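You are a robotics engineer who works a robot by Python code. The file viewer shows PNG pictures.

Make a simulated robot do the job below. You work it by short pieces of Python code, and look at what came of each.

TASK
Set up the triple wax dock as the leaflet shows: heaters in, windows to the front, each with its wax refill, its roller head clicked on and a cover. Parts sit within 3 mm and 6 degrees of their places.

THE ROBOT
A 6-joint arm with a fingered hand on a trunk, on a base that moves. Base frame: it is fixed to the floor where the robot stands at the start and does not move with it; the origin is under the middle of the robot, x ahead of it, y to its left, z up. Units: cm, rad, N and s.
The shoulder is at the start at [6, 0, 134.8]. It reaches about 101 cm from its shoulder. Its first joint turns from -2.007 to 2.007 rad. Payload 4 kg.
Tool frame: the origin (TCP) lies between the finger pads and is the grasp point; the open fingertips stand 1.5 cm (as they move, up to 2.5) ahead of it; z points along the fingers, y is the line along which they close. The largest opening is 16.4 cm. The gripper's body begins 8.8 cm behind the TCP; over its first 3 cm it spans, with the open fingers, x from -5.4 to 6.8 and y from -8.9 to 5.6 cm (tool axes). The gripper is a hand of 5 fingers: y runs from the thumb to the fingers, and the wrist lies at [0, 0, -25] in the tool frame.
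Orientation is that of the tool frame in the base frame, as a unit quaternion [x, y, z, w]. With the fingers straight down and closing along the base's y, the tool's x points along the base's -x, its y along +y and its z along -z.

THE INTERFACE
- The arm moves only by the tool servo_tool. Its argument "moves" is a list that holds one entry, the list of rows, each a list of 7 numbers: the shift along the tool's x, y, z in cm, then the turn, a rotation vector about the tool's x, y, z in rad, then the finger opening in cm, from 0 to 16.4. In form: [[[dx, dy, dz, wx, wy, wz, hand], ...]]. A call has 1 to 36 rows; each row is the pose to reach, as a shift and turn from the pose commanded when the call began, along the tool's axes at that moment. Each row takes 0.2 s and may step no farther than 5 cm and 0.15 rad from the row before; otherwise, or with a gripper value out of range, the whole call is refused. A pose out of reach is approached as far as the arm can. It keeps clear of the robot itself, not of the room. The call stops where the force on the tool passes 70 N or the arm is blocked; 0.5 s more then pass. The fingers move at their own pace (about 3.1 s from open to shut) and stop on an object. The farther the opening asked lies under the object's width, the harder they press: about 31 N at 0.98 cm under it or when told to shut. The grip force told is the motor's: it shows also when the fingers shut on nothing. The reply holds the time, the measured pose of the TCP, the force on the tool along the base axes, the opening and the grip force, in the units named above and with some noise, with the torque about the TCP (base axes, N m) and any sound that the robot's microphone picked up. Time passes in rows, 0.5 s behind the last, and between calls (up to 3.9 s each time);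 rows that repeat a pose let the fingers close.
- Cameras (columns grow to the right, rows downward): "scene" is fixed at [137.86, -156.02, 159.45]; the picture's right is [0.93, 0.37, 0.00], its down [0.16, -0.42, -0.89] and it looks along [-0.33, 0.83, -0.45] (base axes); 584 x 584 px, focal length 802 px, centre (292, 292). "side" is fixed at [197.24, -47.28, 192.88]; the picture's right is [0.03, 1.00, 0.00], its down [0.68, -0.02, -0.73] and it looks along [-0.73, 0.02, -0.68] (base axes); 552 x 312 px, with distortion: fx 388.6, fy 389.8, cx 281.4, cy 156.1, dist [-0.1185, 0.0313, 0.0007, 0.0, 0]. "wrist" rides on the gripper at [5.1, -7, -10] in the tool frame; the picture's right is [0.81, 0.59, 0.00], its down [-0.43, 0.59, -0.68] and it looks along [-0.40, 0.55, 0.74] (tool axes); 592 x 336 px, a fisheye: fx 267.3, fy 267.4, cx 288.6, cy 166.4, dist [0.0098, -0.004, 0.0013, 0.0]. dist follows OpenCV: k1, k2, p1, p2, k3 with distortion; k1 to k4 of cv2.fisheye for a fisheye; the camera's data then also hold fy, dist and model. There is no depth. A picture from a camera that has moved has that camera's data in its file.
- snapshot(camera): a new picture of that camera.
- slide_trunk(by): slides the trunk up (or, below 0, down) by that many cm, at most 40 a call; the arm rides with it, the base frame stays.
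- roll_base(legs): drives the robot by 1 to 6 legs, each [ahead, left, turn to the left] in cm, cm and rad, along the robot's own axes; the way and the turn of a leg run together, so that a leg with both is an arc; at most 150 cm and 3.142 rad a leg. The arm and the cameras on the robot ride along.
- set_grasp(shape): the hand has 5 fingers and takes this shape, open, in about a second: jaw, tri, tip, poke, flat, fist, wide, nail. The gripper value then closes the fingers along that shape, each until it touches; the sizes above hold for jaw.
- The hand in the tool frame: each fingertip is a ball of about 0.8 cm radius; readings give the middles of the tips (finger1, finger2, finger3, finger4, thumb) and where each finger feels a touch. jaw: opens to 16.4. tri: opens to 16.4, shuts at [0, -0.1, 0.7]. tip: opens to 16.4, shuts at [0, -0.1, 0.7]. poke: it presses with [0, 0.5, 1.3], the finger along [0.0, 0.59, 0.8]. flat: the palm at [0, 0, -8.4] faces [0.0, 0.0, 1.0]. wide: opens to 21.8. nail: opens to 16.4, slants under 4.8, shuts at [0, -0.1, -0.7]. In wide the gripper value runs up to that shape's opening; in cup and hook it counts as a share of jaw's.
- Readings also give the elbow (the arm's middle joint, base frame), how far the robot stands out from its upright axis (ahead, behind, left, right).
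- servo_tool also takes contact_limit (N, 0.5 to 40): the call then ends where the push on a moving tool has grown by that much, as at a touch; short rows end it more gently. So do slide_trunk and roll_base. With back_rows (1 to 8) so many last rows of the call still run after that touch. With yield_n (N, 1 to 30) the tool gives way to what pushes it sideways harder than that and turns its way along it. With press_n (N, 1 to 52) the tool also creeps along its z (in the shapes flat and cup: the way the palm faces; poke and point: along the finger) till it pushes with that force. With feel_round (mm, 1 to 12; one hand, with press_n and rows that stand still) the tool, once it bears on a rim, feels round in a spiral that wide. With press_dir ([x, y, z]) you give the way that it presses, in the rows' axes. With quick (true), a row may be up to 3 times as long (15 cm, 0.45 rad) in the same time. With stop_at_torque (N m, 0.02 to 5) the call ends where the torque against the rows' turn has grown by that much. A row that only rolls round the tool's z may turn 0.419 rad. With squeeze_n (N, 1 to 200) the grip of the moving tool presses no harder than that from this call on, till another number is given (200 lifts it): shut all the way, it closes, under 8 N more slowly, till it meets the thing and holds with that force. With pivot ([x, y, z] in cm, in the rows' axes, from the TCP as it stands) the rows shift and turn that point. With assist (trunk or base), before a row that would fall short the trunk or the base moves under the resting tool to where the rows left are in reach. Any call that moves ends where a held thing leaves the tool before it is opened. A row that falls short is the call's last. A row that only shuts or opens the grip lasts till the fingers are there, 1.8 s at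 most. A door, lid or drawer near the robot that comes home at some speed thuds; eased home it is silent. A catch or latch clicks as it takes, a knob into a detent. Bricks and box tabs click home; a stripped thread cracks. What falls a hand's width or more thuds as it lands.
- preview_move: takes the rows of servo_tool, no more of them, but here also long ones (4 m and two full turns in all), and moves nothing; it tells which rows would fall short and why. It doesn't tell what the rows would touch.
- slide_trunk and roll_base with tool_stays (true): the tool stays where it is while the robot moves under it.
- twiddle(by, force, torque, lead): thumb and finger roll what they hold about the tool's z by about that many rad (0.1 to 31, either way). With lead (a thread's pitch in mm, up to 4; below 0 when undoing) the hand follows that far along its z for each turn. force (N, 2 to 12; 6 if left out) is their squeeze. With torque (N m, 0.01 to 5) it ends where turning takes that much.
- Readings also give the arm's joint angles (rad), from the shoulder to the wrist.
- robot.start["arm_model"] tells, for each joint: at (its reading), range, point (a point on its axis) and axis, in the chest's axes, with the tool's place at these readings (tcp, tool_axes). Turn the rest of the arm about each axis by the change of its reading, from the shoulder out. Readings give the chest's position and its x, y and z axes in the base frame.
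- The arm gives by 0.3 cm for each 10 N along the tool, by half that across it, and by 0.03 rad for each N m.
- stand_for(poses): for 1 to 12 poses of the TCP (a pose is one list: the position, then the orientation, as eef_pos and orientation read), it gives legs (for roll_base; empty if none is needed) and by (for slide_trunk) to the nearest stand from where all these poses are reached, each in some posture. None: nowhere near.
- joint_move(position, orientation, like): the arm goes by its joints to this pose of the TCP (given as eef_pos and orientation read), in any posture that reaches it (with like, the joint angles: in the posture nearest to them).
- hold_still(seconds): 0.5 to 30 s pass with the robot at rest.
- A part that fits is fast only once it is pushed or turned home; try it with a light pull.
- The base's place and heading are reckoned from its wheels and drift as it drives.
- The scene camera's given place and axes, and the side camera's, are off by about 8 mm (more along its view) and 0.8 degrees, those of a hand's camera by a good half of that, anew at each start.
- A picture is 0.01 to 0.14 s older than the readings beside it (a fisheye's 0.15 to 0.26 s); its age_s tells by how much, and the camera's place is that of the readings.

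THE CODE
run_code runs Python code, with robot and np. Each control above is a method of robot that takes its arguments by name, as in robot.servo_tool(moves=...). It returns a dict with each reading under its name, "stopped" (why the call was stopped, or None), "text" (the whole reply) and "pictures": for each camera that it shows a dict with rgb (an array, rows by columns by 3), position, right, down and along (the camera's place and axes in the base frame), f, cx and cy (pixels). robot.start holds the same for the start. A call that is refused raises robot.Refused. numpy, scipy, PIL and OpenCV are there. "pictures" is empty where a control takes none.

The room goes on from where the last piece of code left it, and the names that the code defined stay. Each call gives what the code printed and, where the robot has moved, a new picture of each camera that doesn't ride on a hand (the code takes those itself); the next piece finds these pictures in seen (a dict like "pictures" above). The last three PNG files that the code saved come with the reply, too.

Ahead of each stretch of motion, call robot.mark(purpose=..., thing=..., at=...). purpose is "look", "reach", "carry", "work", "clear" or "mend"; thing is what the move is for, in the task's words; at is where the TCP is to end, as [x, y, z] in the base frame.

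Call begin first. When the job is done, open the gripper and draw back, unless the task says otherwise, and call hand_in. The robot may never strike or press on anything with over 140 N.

Request:
begin()

```text
The code runs in /workdir/runs/start0.
time: 0.0
eef_pos: [37.37, -32.18, 110.1]
orientation: [0.0, 1.0, 0.0, -0.001]
force: [0.6, 0.6, 0.5]
wrist_torque: [-0.02, -0.02, -0.02]
width: 16.4
finger_force: 0.1
shape: jaw
fingertips: [[8.54, -2.79, 0.68], [5.31, 7.27, 0.73], [-5.28, 7.31, 0.71], [-8.52, -2.81, 0.79], [-0.05, -8.94, 0.7]]
joint angles: [0.799, 0.415, 0.0, 2.094, 0.0, 0.632, -2.37]
elbow: [18.61, -13.02, 165.25]
trunk travel left (down, up): [-87.6, 11.4]
robot x, y, heading: [-0.0, 0.15, 0.003]
stands out: [47.0, 30.8, 30.8, 42.1]
chest position: [0.03, -0.1, 134.82]
chest axes: [[1.0, 0.0, -0.0008], [0.0, 1.0, 0.0004], [0.0008, -0.0004, 1.0]]
at 0 s; pictures: scene, side
```

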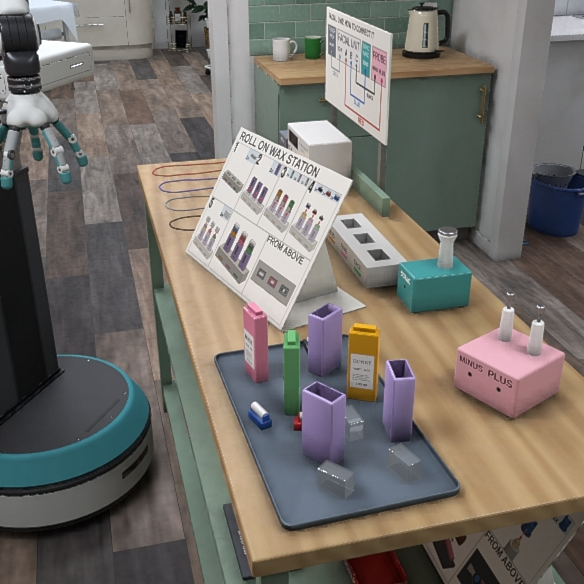

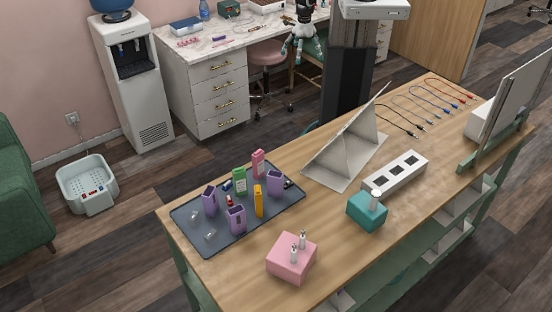

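```python
from PIL import Image
import json
print({k:(v if k!='pictures' else list(v.keys())) for k,v in robot.start.items() if k not in('text',)})
for k,p in robot.start['pictures'].items():
    print(k,{a:b for a,b in p.items() if a!='rgb'})
def crop(img,box,s,name):
    im=Image.fromarray(img).crop(box); im=im.resize((int(im.width*s),int(im.height*s)),Image.LANCZOS); im.save(name)
sc=robot.start['pictures']['scene']['rgb']; sd=robot.start['pictures']['side']['rgb']
crop(sc,(175,115,415,335),5,'a.png')
crop(sc,(205,285,475,535),4.5,'b.png')
crop(sd,(160,70,460,290),4.5,'c.png')
```

```text
{'stopped': None, 'time': 0.0, 'eef_pos': [37.37, -32.18, 110.1], 'orientation': [0.0, 1.0, 0.0, -0.001], 'force': [0.6, 0.6, 0.5], 'wrist_torque': [-0.02, -0.02, -0.02], 'width': 16.4, 'finger_force': 0.1, 'shape': 'jaw', 'fingertips': [[8.54, -2.79, 0.68], [5.31, 7.27, 0.73], [-5.28, 7.31, 0.71], [-8.52, -2.81, 0.79], [-0.05, -8.94, 0.7]], 'joint angles': [0.799, 0.415, 0.0, 2.094, 0.0, 0.632, -2.37], 'elbow': [18.61, -13.02, 165.25], 'trunk travel left (down, up)': [-87.6, 11.4], 'robot x, y, heading': [-0.0, 0.15, 0.003], 'stands out': [47.0, 30.8, 30.8, 42.1], 'chest position': [0.03, -0.1, 134.82], 'chest axes': [[1.0, 0.0, -0.0008], [0.0, 1.0, 0.0004], [0.0008, -0.0004, 1.0]], 'pictures': ['scene', 'wrist', 'side'], 'arm_model': {'at': [0.79988, 0.41556, 0.0, 2.09405, -0.00017, 0.63216, -2.37068], 'range': [[-1.95477, 1.95477], [-0.31416, 2.70526], [0.0, 0.0], [0.03491, 2.56563], [-2.86234, 2.86234], [-1.41372, 1.41372], [-3.00197, 3.00197]], 'point': [[5.89, 0.04, -9.96], [5.89, 0.05, 0.04], [8.85, -3.01, 9.72], [18.26, -12.71, 30.75], [25.79, -20.45, 22.63], [37.12, -32.11, 0.46], [37.12, -32.11, -6.54]], 'axis': [[0.0008, -0.0004, -1.0], [0.7173, 0.6967, 0.0004], [0.0, 0.0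, 0.0], [0.7173, 0.6967, 0.0004], [0.4123, -0.4241, -0.8063], [0.7173, 0.6968, 0.0003], [0.0007, -0.0003, -1.0]], 'slides': [False, False, False, False, False, False, False], 'tcp': [37.14, -32.12, -24.54], 'tool_axes': [[-1.0, -0.0001, -0.0007], [-0.0001, 1.0, -0.0003], [0.0007, -0.0003, -1.0]]}}
scene {'position': array([ 137.86, -156.02,  159.45]), 'right': array([0.9305, 0.3663, 0.    ]), 'down': array([ 0.1637, -0.416 , -0.8945]), 'along': array([-0.3276,  0.8324, -0.447 ]), 'f': 802.3, 'cx': 292.0, 'cy': 292.0, 'age_s': 0.107}
wrist {'position': array([ 32.2 , -39.25, 119.97]), 'right': array([-8.097e-01,  5.869e-01, -6.000e-04]), 'down': array([0.4321, 0.5968, 0.6761]), 'along': array([ 0.3972,  0.5472, -0.7368]), 'f': 267.3, 'cx': 288.6, 'cy': 166.4, 'fy': 267.4, 'dist': array([ 0.0098, -0.004 ,  0.0013,  0.    ]), 'model': 'fisheye', 'age_s': 0.222}
side {'position': array([197.24, -47.28, 192.88]), 'right': array([0.0305, 0.9995, 0.    ]), 'down': array([ 0.6787, -0.0207, -0.7341]), 'along': array([-0.7338,  0.0224, -0.679 ]), 'f': 388.6, 'cx': 281.4, 'cy': 156.1, 'fy': 389.8, 'dist': array([-0.1185,  0.0313,  0.0007,  0.    ,  0.    ]), 'model': 'radial', 'age_s': 0.094}
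at 0 s; pictures: a.png, b.png, c.png
```

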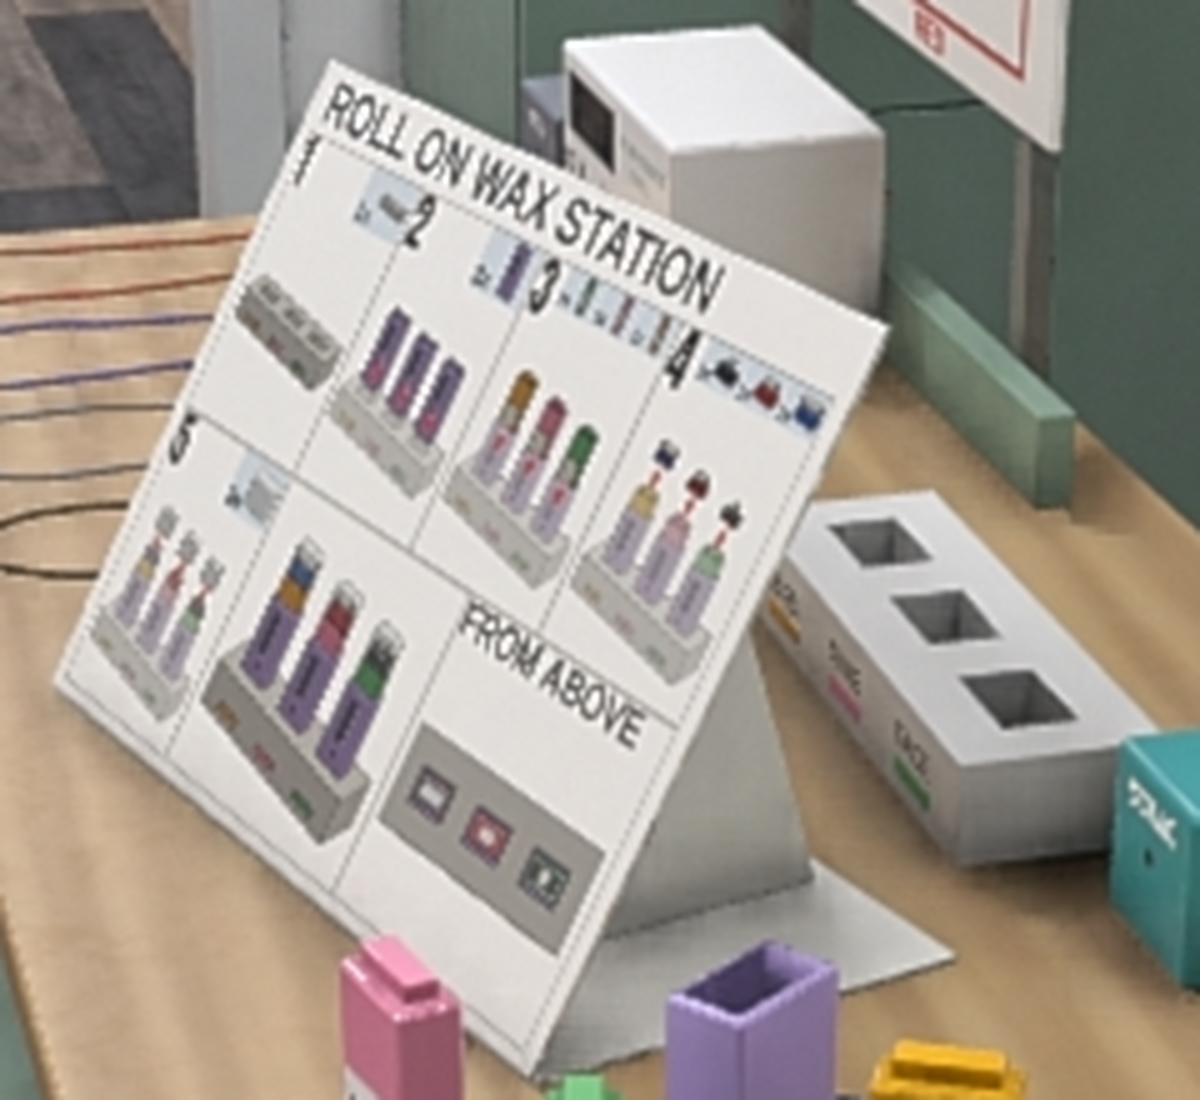

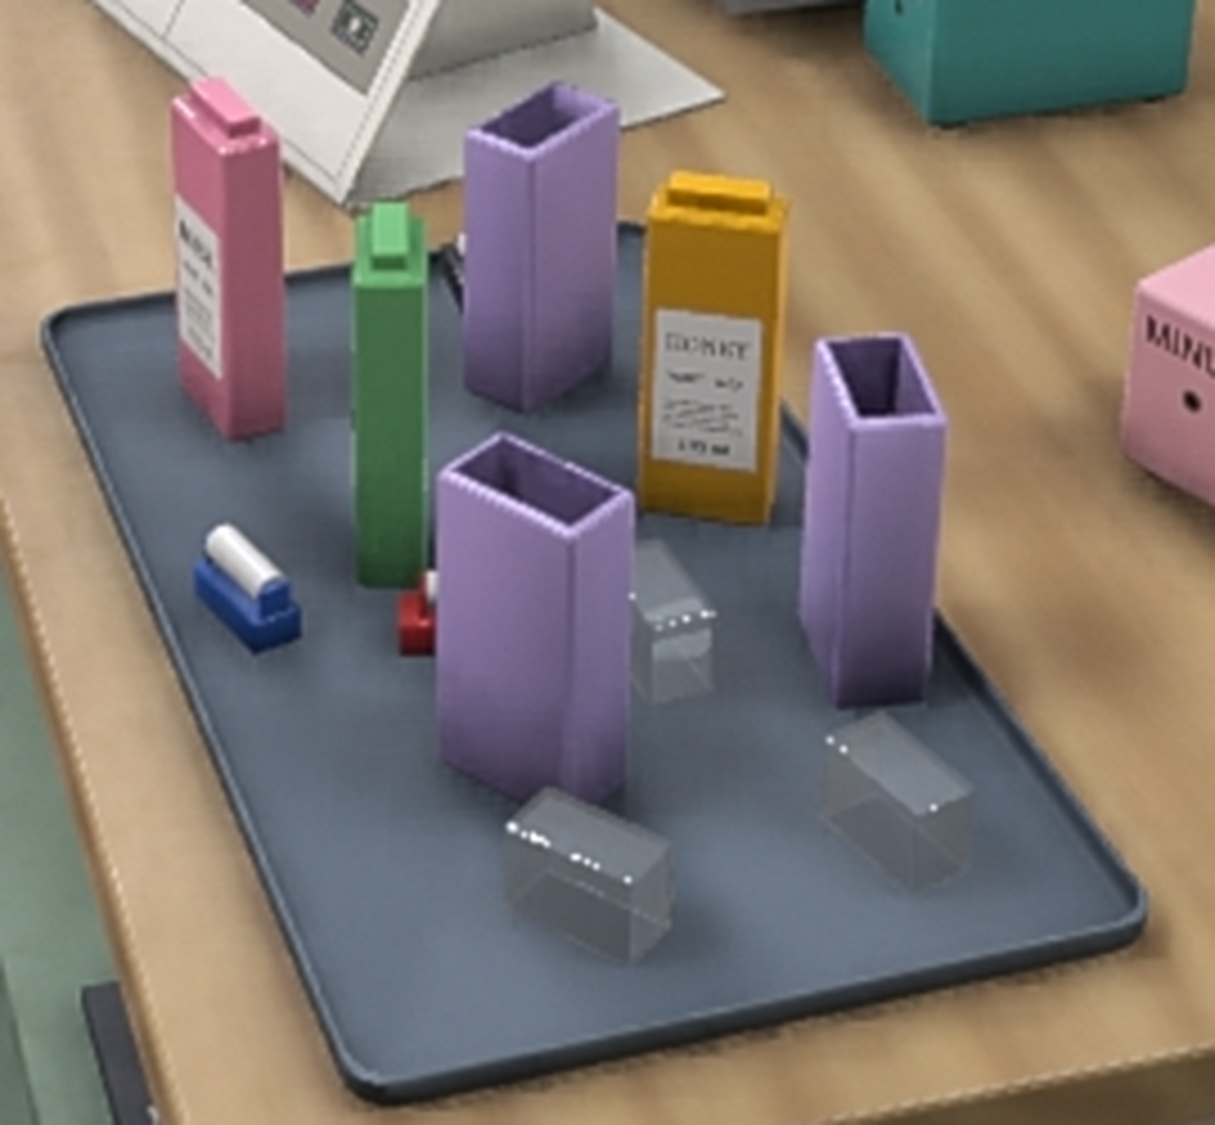

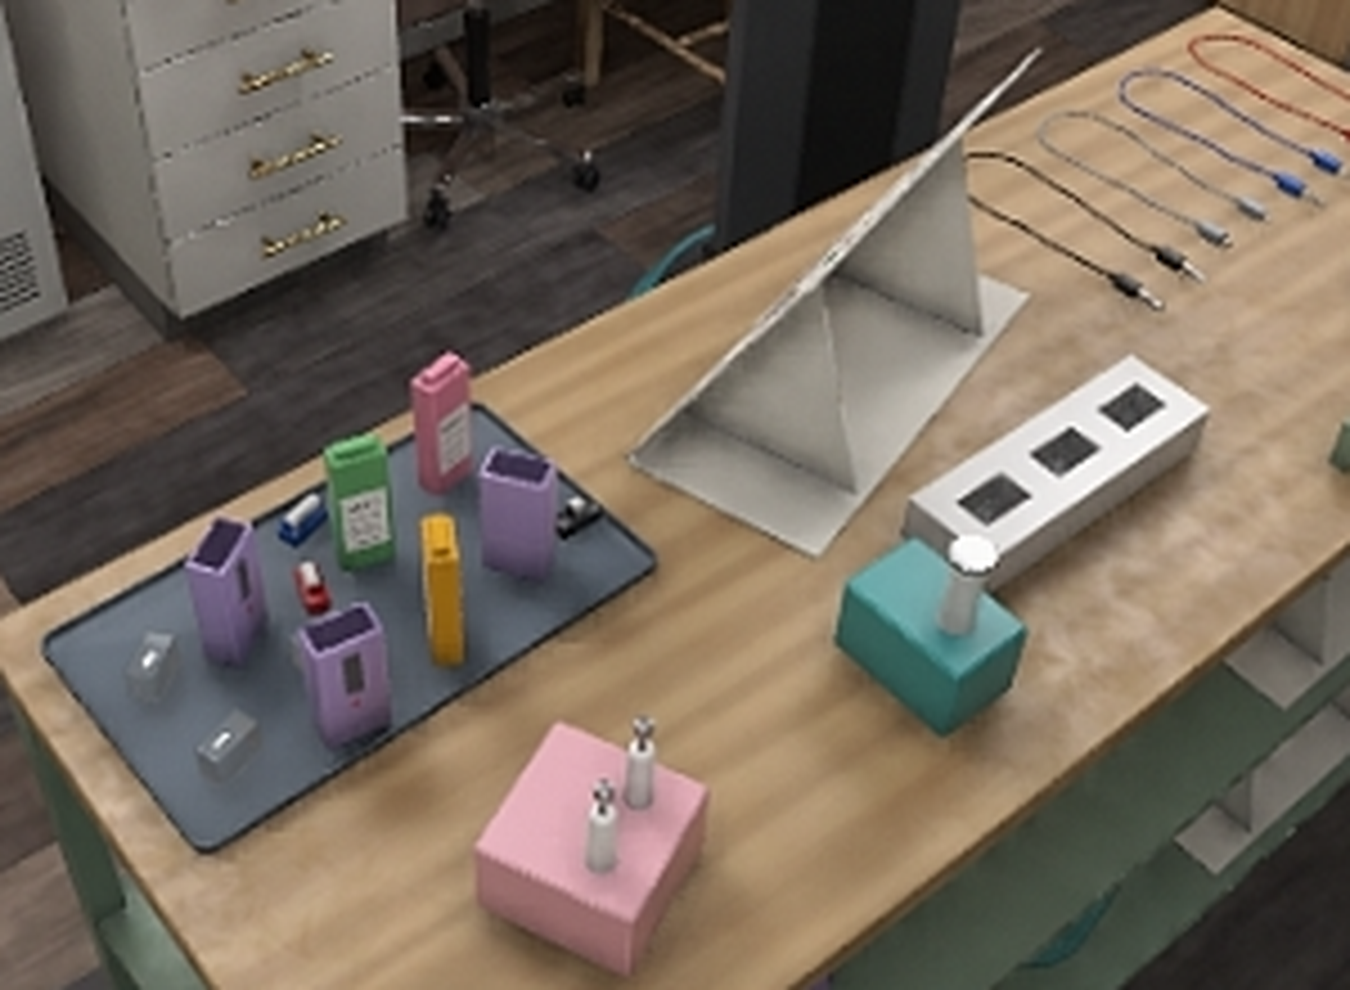

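```python
import cv2
from scipy.spatial.transform import Rotation as Rot
from scipy.optimize import least_squares
def snap(cam,n=1):
    ims=[];
    for i in range(n):
        r=robot.snapshot(camera=cam); p=r['pictures'][cam]; ims.append(p['rgb'].astype(np.float32))
    p=dict(p); p['rgb']=np.clip(np.mean(ims,0)+.5,0,255).astype(np.uint8); p['r']={k:v for k,v in r.items() if k!='pictures'}
    return p
S0=snap('scene',6); D0=snap('side',6); W0=snap('wrist',3)
print(S0['r'])
crop(S0['rgb'],(175,115,415,335),5,'a.png')
crop(W0['rgb'],(0,0,592,336),2.5,'b.png')
crop(D0['rgb'],(160,135,320,270),8,'c.png')
```

```text
{'stopped': None, 'text': 'taken', 'taken': ''}
at 0 s; pictures: a.png, b.png, c.png
```

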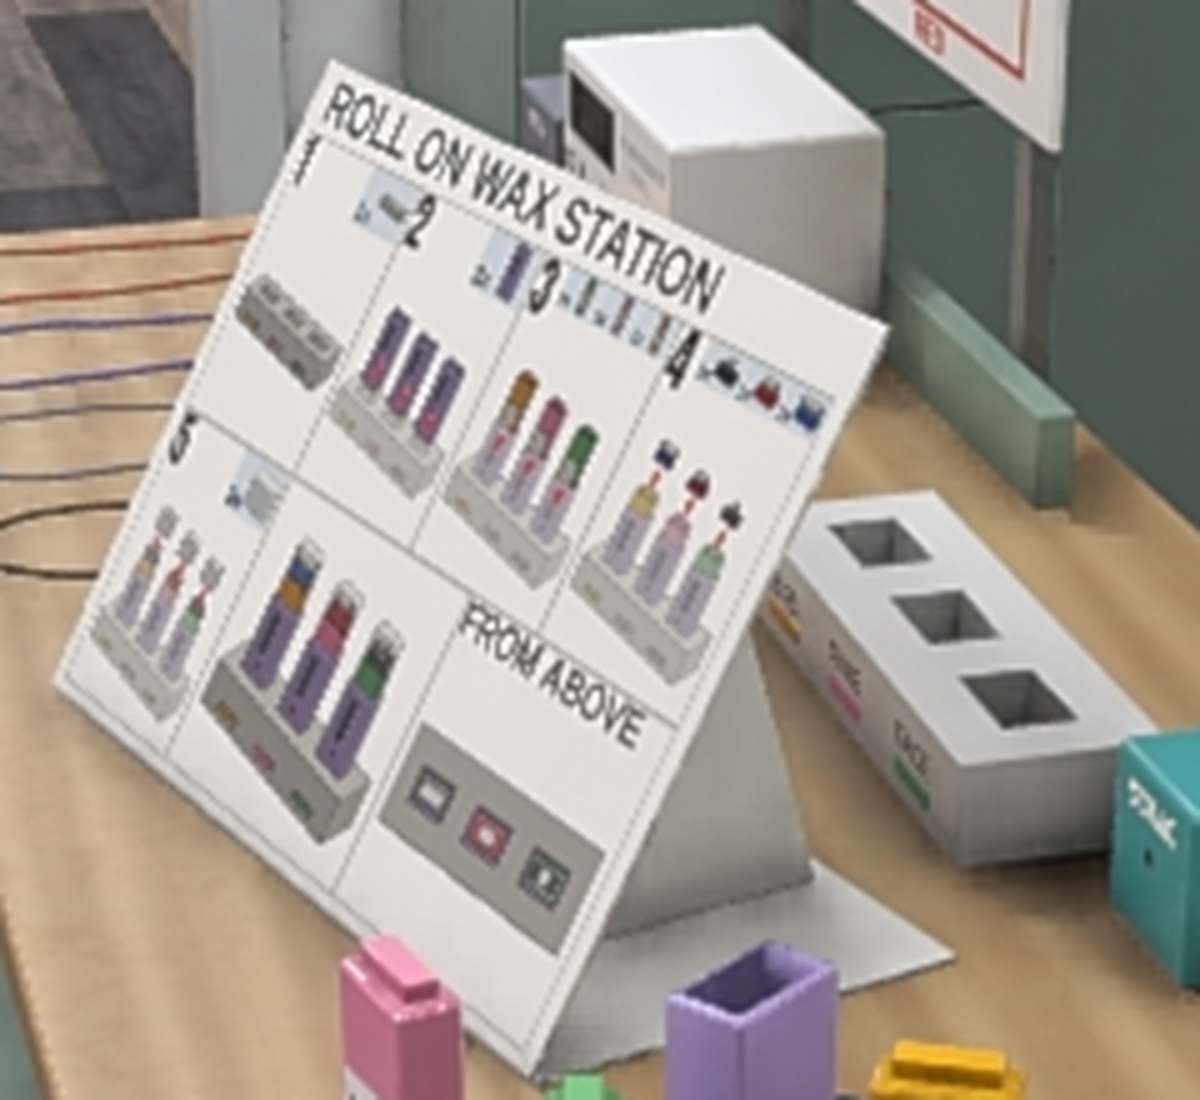

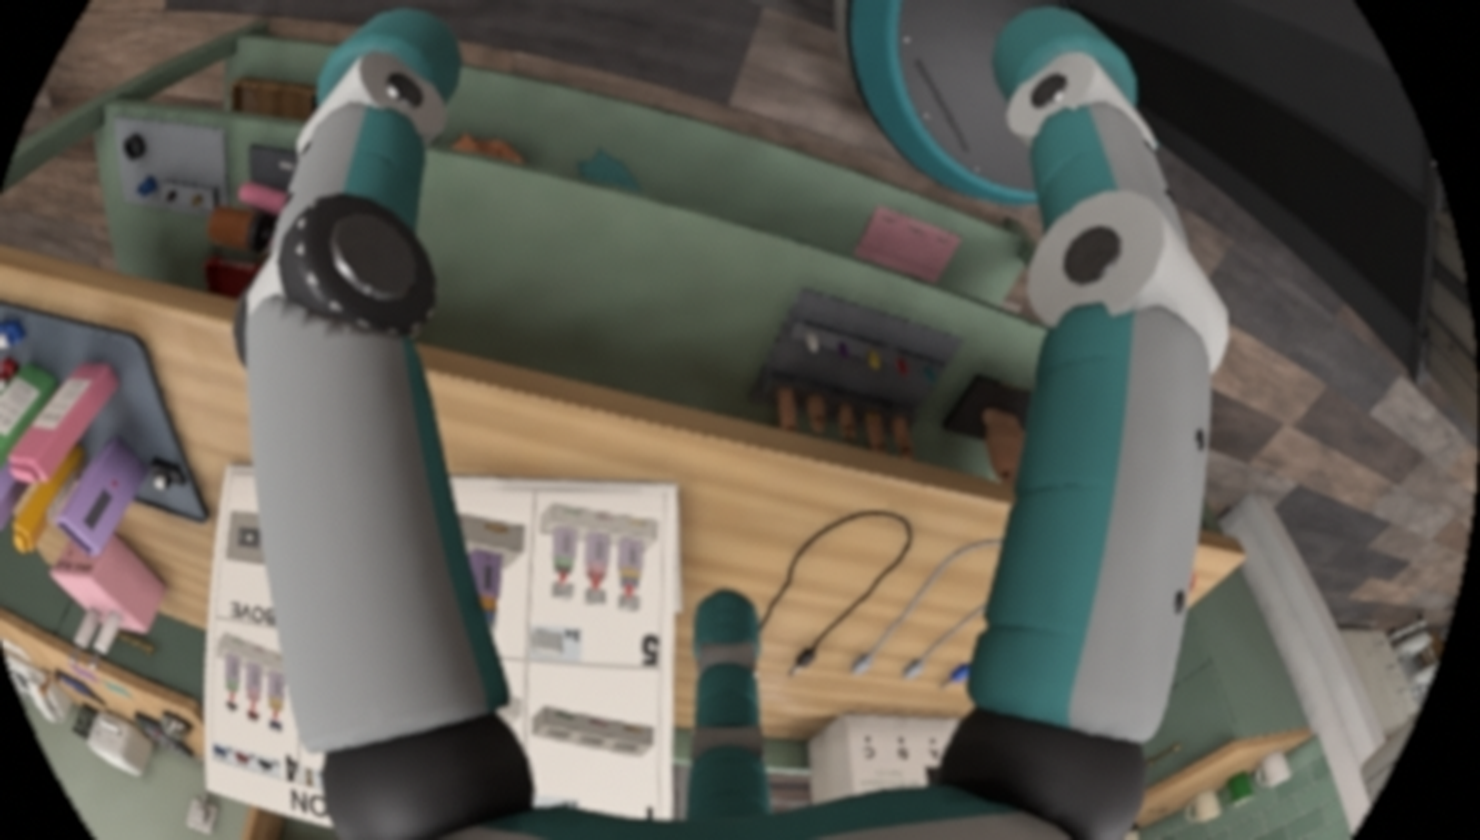

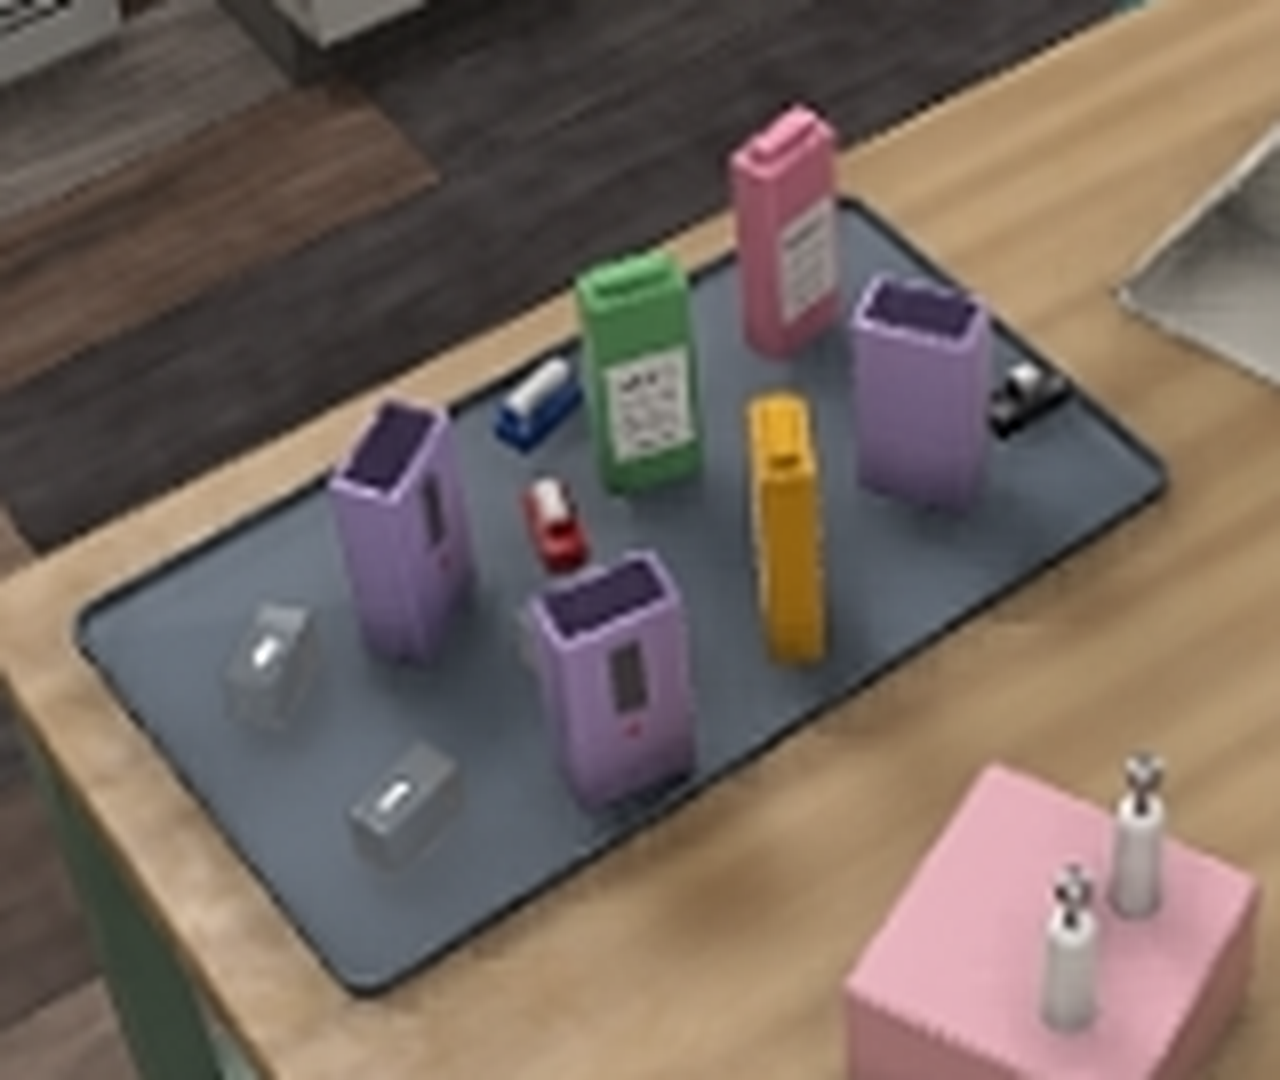

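```python
def proj(c,P):
    P=np.atleast_2d(np.asarray(P,float)); d=P-c['position']
    x=d@c['right']; y=d@c['down']; z=d@c['along']
    m=c.get('model'); fy=c.get('fy',c['f'])
    if m=='fisheye':
        r=np.hypot(x,y); th=np.arctan2(r,z); k=c['dist']
        td=th*(1+k[0]*th**2+k[1]*th**4+k[2]*th**6+k[3]*th**8); s=td/np.maximum(r,1e-9)
        u=x*s; v=y*s
    else:
        u=x/z; v=y/z
        if m=='radial':
            k1,k2,p1,p2,k3=c['dist']; r2=u*u+v*v; g=1+k1*r2+k2*r2**2+k3*r2**3
            u,v=u*g+2*p1*u*v+p2*(r2+2*u*u), v*g+p1*(r2+2*v*v)+2*p2*u*v
    return np.stack([c['f']*u+c['cx'],fy*v+c['cy']],1)
def ray(c,uv):
    uv=np.atleast_2d(np.asarray(uv,float)); fy=c.get('fy',c['f']); m=c.get('model')
    u=(uv[:,0]-c['cx'])/c['f']; v=(uv[:,1]-c['cy'])/fy
    if m=='fisheye':
        td=np.hypot(u,v); th=td.copy(); k=c['dist']
        for i in range(15): th=td/(1+k[0]*th**2+k[1]*th**4+k[2]*th**6+k[3]*th**8)
        s=np.sin(th)/np.maximum(td,1e-9); d=np.stack([u*s,v*s,np.cos(th)],1)
    else:
        x,y=u.copy(),v.copy()
        if m=='radial':
            k1,k2,p1,p2,k3=c['dist']
            for i in range(20):
                r2=x*x+y*y; g=1+k1*r2+k2*r2**2+k3*r2**3
                x,y=(u-2*p1*x*y-p2*(r2+2*x*x))/g,(v-p1*(r2+2*y*y)-2*p2*x*y)/g
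        d=np.stack([x,y,np.ones_like(x)],1)
    d=d@np.stack([c['right'],c['down'],c['along']]); return d/np.linalg.norm(d,axis=1,keepdims=True)
def onz(c,uv,z):
    d=ray(c,uv); t=(z-c['position'][2])/d[:,2]; return c['position']+d*t[:,None]
def tri(obs):
    A=np.zeros((3,3)); b=np.zeros(3)
    for c,uv in obs:
        d=ray(c,uv)[0]; M=np.eye(3)-np.outer(d,d); A+=M; b+=M@c['position']
    P=np.linalg.solve(A,b); return P,[np.round(proj(c,P)[0]-uv,1) for c,uv in obs]
np.set_printoptions(precision=2,suppress=True,linewidth=160)
# crop coordinates -> pixel coordinates (pixel centres at +0.5)
sA=lambda x,y:np.array([175+x/5,115+y/5]); sB=lambda x,y:np.array([205+x/4.5,285+y/4.5])
dC=lambda x,y:np.array([160+x/4.5,70+y/4.5]); dD=lambda x,y:np.array([160+x/8,135+y/8]); wB=lambda x,y:np.array([x/2.5,y/2.5])
pts={'leafTR':(sA(890,325),dC(822,283)),'leafTL':(sA(333,60),dC(1040,48)),'leafBR':(sA(530,1078),dC(628,460)),'foot':(sA(956,958),dC(820,555)),
'dockFR':(sA(960,765),dC(908,500)),'dockBL':(sA(935,490),dC(1210,410)),
's1':(sA(880,541),dC(1133,406)),'s2':(sA(945,615),dC(1064,451)),'s3':(sA(1018,697),dC(994,498)),
'pink':(sB(225,100),dD(783,128)),'green':(sB(390,225),dD(632,268)),'honey':(sB(722,183),dD(783,420)),
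'hA':(sB(543,118),dD(922,305)),'hB':(sB(878,380),dD(603,598)),'hC':(sB(537,483),dD(390,448)),
'blue':(sB(243,553),dD(540,385)),'cov1':(sB(592,833),dD(265,650)),'cov2':(sB(900,765),dD(400,790)),
'trayNW':(sB(42,318),dD(848,197)),'traySW':(sB(365,1085),dD(75,630)),'traySE':(sB(1145,915),dD(362,995))}
for k,(a,b) in pts.items(): print(k,*tri([(S0,a),(D0,b)]))
q=np.float32([sA(333,60),sA(890,325),sA(530,1078),sA(53,685)])-.5
Hm=cv2.getPerspectiveTransform(q,np.float32([[0,0],[1400,0],[1400,1000],[0,1000]]))
Image.fromarray(cv2.warpPerspective(S0['rgb'],Hm,(1400,1000),flags=cv2.INTER_LANCZOS4)).save('a.png')
crop(S0['rgb'],(0,0,120,200),6,'b.png'); crop(D0['rgb'],(260,0,350,80),12,'c.png')
```

```text
leafTR [ 98.2  -23.95 112.36] [array([2.9, 4.4]), array([ 0.2, -2.9])]
leafTL [ 65.16   0.57 112.23] [array([3.3, 5.7]), array([ 0.1, -3.6])]
leafBR [ 89.52 -36.75  86.1 ] [array([4. , 5.3]), array([ 0.4, -3.1])]
foot [101.25 -21.65  86.14] [array([3.4, 4.3]), array([ 0.4, -2.9])]
dockFR [ 99.27 -14.6   90.79] [array([4.2, 5.4]), array([ 0.4, -3.8])]
dockBL [89.5  13.96 90.9 ] [array([3.7, 5.1]), array([ 0.3, -3.8])]
s1 [88.9   7.18 90.86] [array([3.5, 4.9]), array([ 0.3, -3.5])]
s2 [94.29 -0.37 90.98] [array([3.8, 5.1]), array([ 0.4, -3.6])]
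s3 [99.6  -7.56 90.99] [array([3.8, 4.9]), array([ 0.4, -3.5])]
pink [ 91.41 -52.5   99.13] [array([3.9, 5.3]), array([ 0.3, -2.9])]
green [100.28 -58.88  99.22] [array([4.5, 5.8]), array([ 0.4, -3.2])]
honey [109.7  -52.19  99.41] [array([4.1, 5. ]), array([ 0.5, -3. ])]
hA [101.24 -46.36  97.38] [array([3.6, 4.7]), array([ 0.4, -2.8])]
hB [117.17 -59.29  97.39] [array([4.8, 5.5]), array([ 0.7, -3.2])]
hC [108.91 -68.68  97.31] [array([4.5, 5.6]), array([ 0.6, -2.9])]
blue [ 97.03 -64.07  88.59] [array([4.6, 5.8]), array([ 0.5, -3. ])]
cov1 [113.   -74.56  89.42] [array([5.6, 6.5]), array([ 0.8, -3.3])]
cov2 [120.63 -68.02  89.51] [array([5. , 5.4]), array([ 0.8, -3. ])]
trayNW [ 82.36 -49.85  86.48] [array([4.2, 5.6]), array([ 0.3, -3. ])]
traySW [109.45 -83.95  86.54] [array([5.6, 6.7]), array([ 0.8, -3. ])]
traySE [128.62 -69.03  86.95] [array([5.6, 5.7]), array([ 1. , -3.2])]
at 0 s; pictures: a.png, b.png, c.png
```

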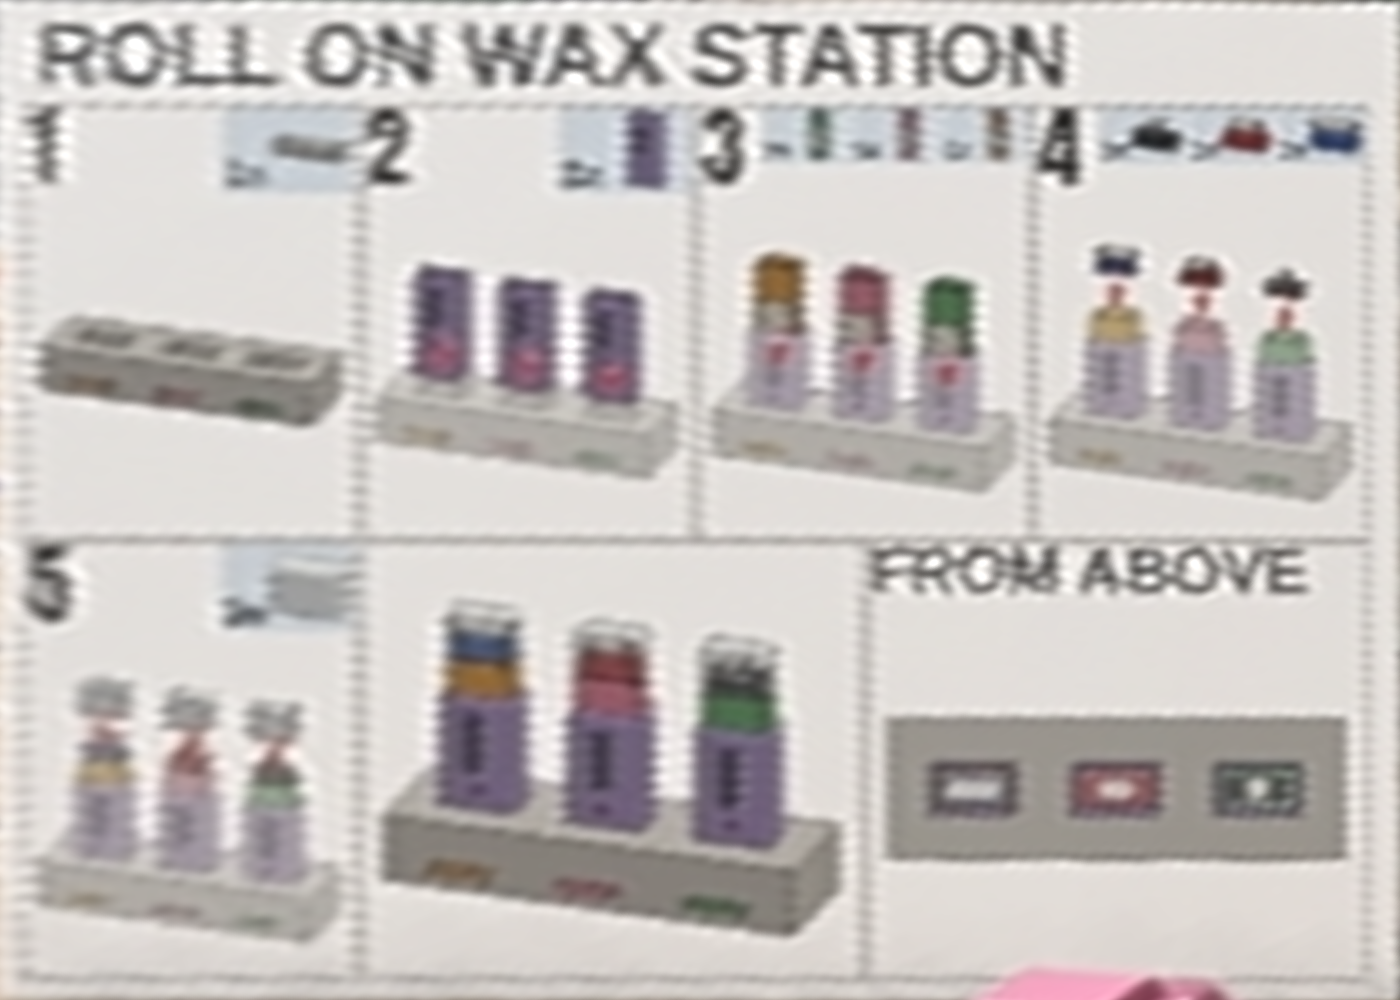

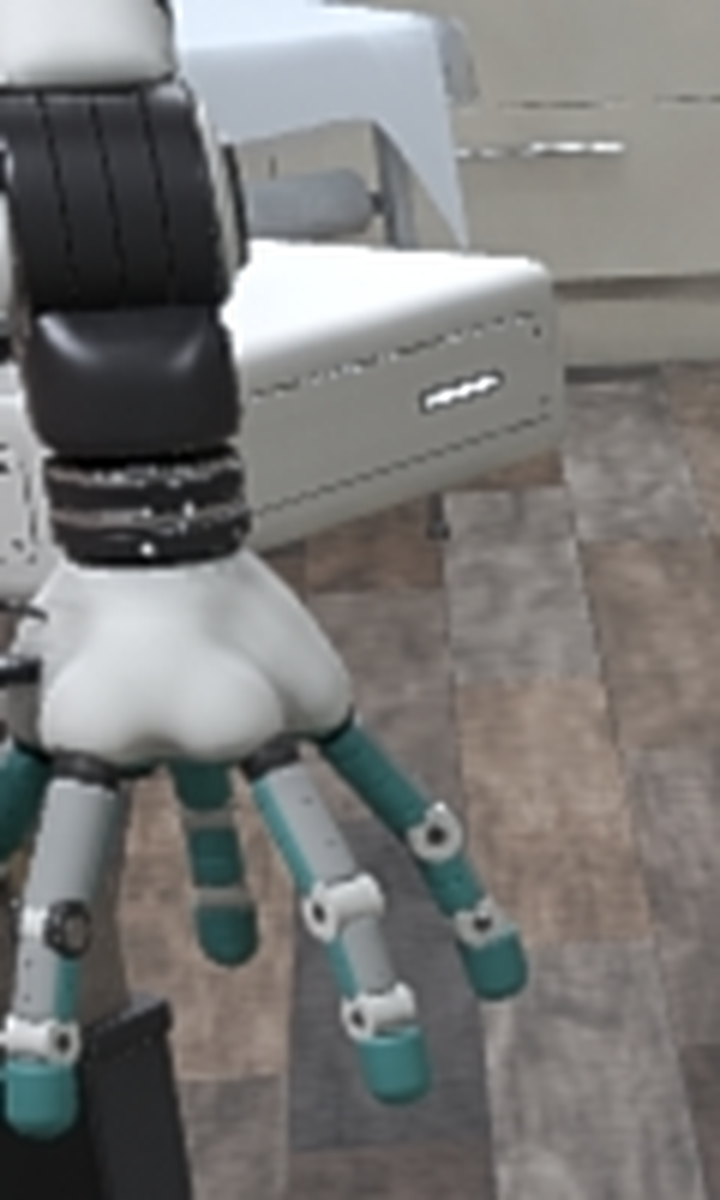

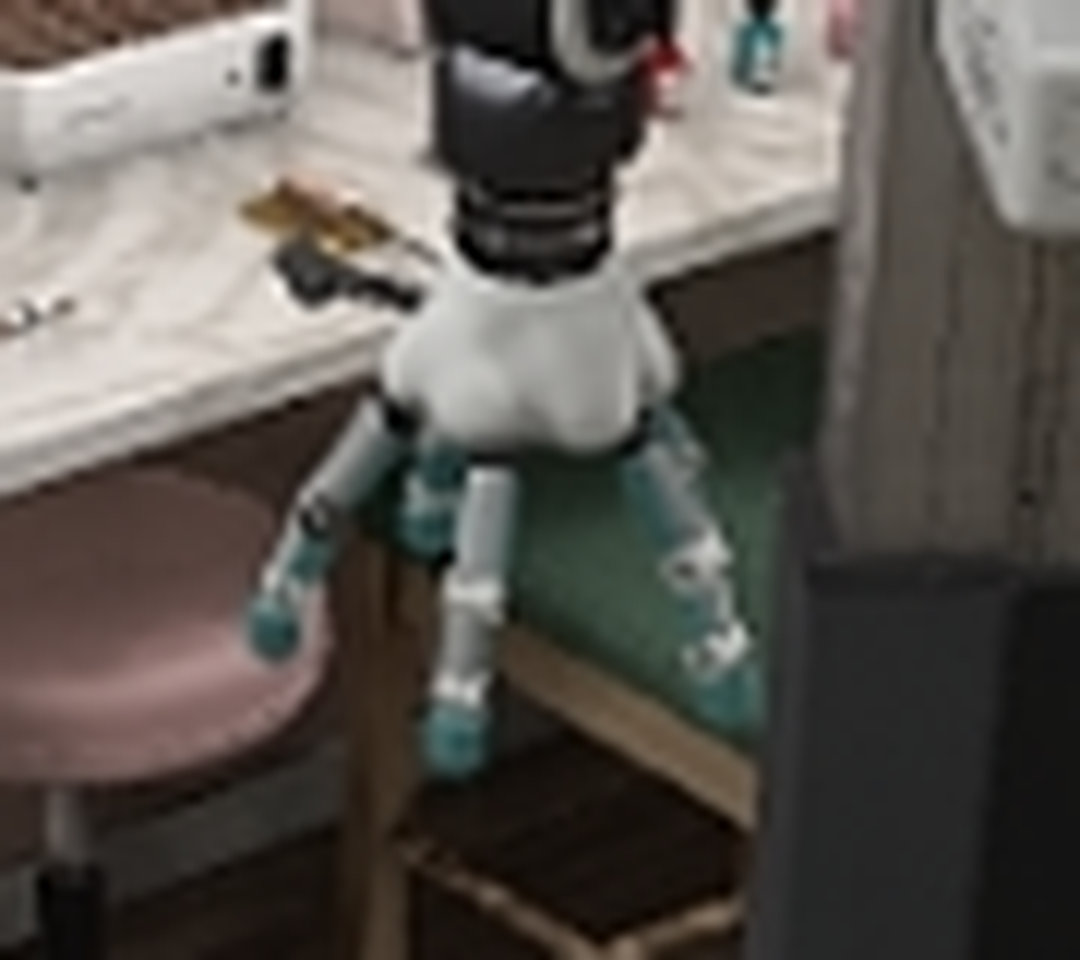

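```python
from PIL import ImageDraw
def zoom(c,box,s,name=None,lines=(),pts=(),grid=10,gam=1.0):
    img=c['rgb']
    if gam!=1: img=(255*(img/255.)**gam).astype(np.uint8)
    im=Image.fromarray(img).crop(box); im=im.resize((int(im.width*s),int(im.height*s)),Image.BICUBIC); d=ImageDraw.Draw(im)
    if grid:
        for x in range((box[0]//grid+1)*grid,box[2],grid): d.line([((x-box[0])*s,0),((x-box[0])*s,8)],fill=(255,255,0)); d.text(((x-box[0])*s+2,8),str(x),fill=(255,255,0))
        for y in range((box[1]//grid+1)*grid,box[3],grid): d.line([(0,(y-box[1])*s),(8,(y-box[1])*s)],fill=(255,255,0)); d.text((10,(y-box[1])*s-5),str(y),fill=(255,255,0))
    for L in lines:
        col=(255,0,0)
        if isinstance(L,tuple): L,col=L
        L=np.asarray(L,float); Q=np.concatenate([np.linspace(L[i],L[i+1],6) for i in range(len(L)-1)])
        uv=(proj(c,Q)-box[:2])*s; d.line([tuple(p) for p in uv],fill=col)
    for P in pts:
        u,v=(proj(c,P)[0]-box[:2])*s; d.ellipse([u-3,v-3,u+3,v+3],outline=(255,0,0))
    if name: im.save(name)
    return im
def tips_base(r):
    return np.array(r['eef_pos'])+Rot.from_quat(r['orientation']).apply(np.array(r['fingertips']))
T=tips_base(robot.start); print(T)
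print(proj(S0,T)); print(proj(D0,T)); print(proj(W0,T))
zoom(S0,(320,200,420,300),12,'a.png'); zoom(D0,(350,140,440,210),14,'b.png'); zoom(S0,(0,150,300,584),2.8,'c.png',grid=20,gam=.8)
```

```text
[[ 28.83 -34.97 109.44]
 [ 32.06 -24.91 109.38]
 [ 42.65 -24.87 109.38]
 [ 45.89 -34.99 109.29]
 [ 37.42 -41.12 109.4 ]]
[[  3.52 173.46]
 [ 48.56 161.29]
 [ 92.07 167.  ]
 [ 76.13 184.51]
 [ 18.9  188.49]]
[[296.66  42.26]
 [318.71  45.33]
 [321.3   56.35]
 [298.99  60.36]
 [284.24  51.13]]
[[418.96  16.71]
 [422.54 187.39]
 [288.41 244.27]
 [154.4  185.78]
 [157.46  18.16]]
at 0 s; pictures: a.png, b.png, c.png
```

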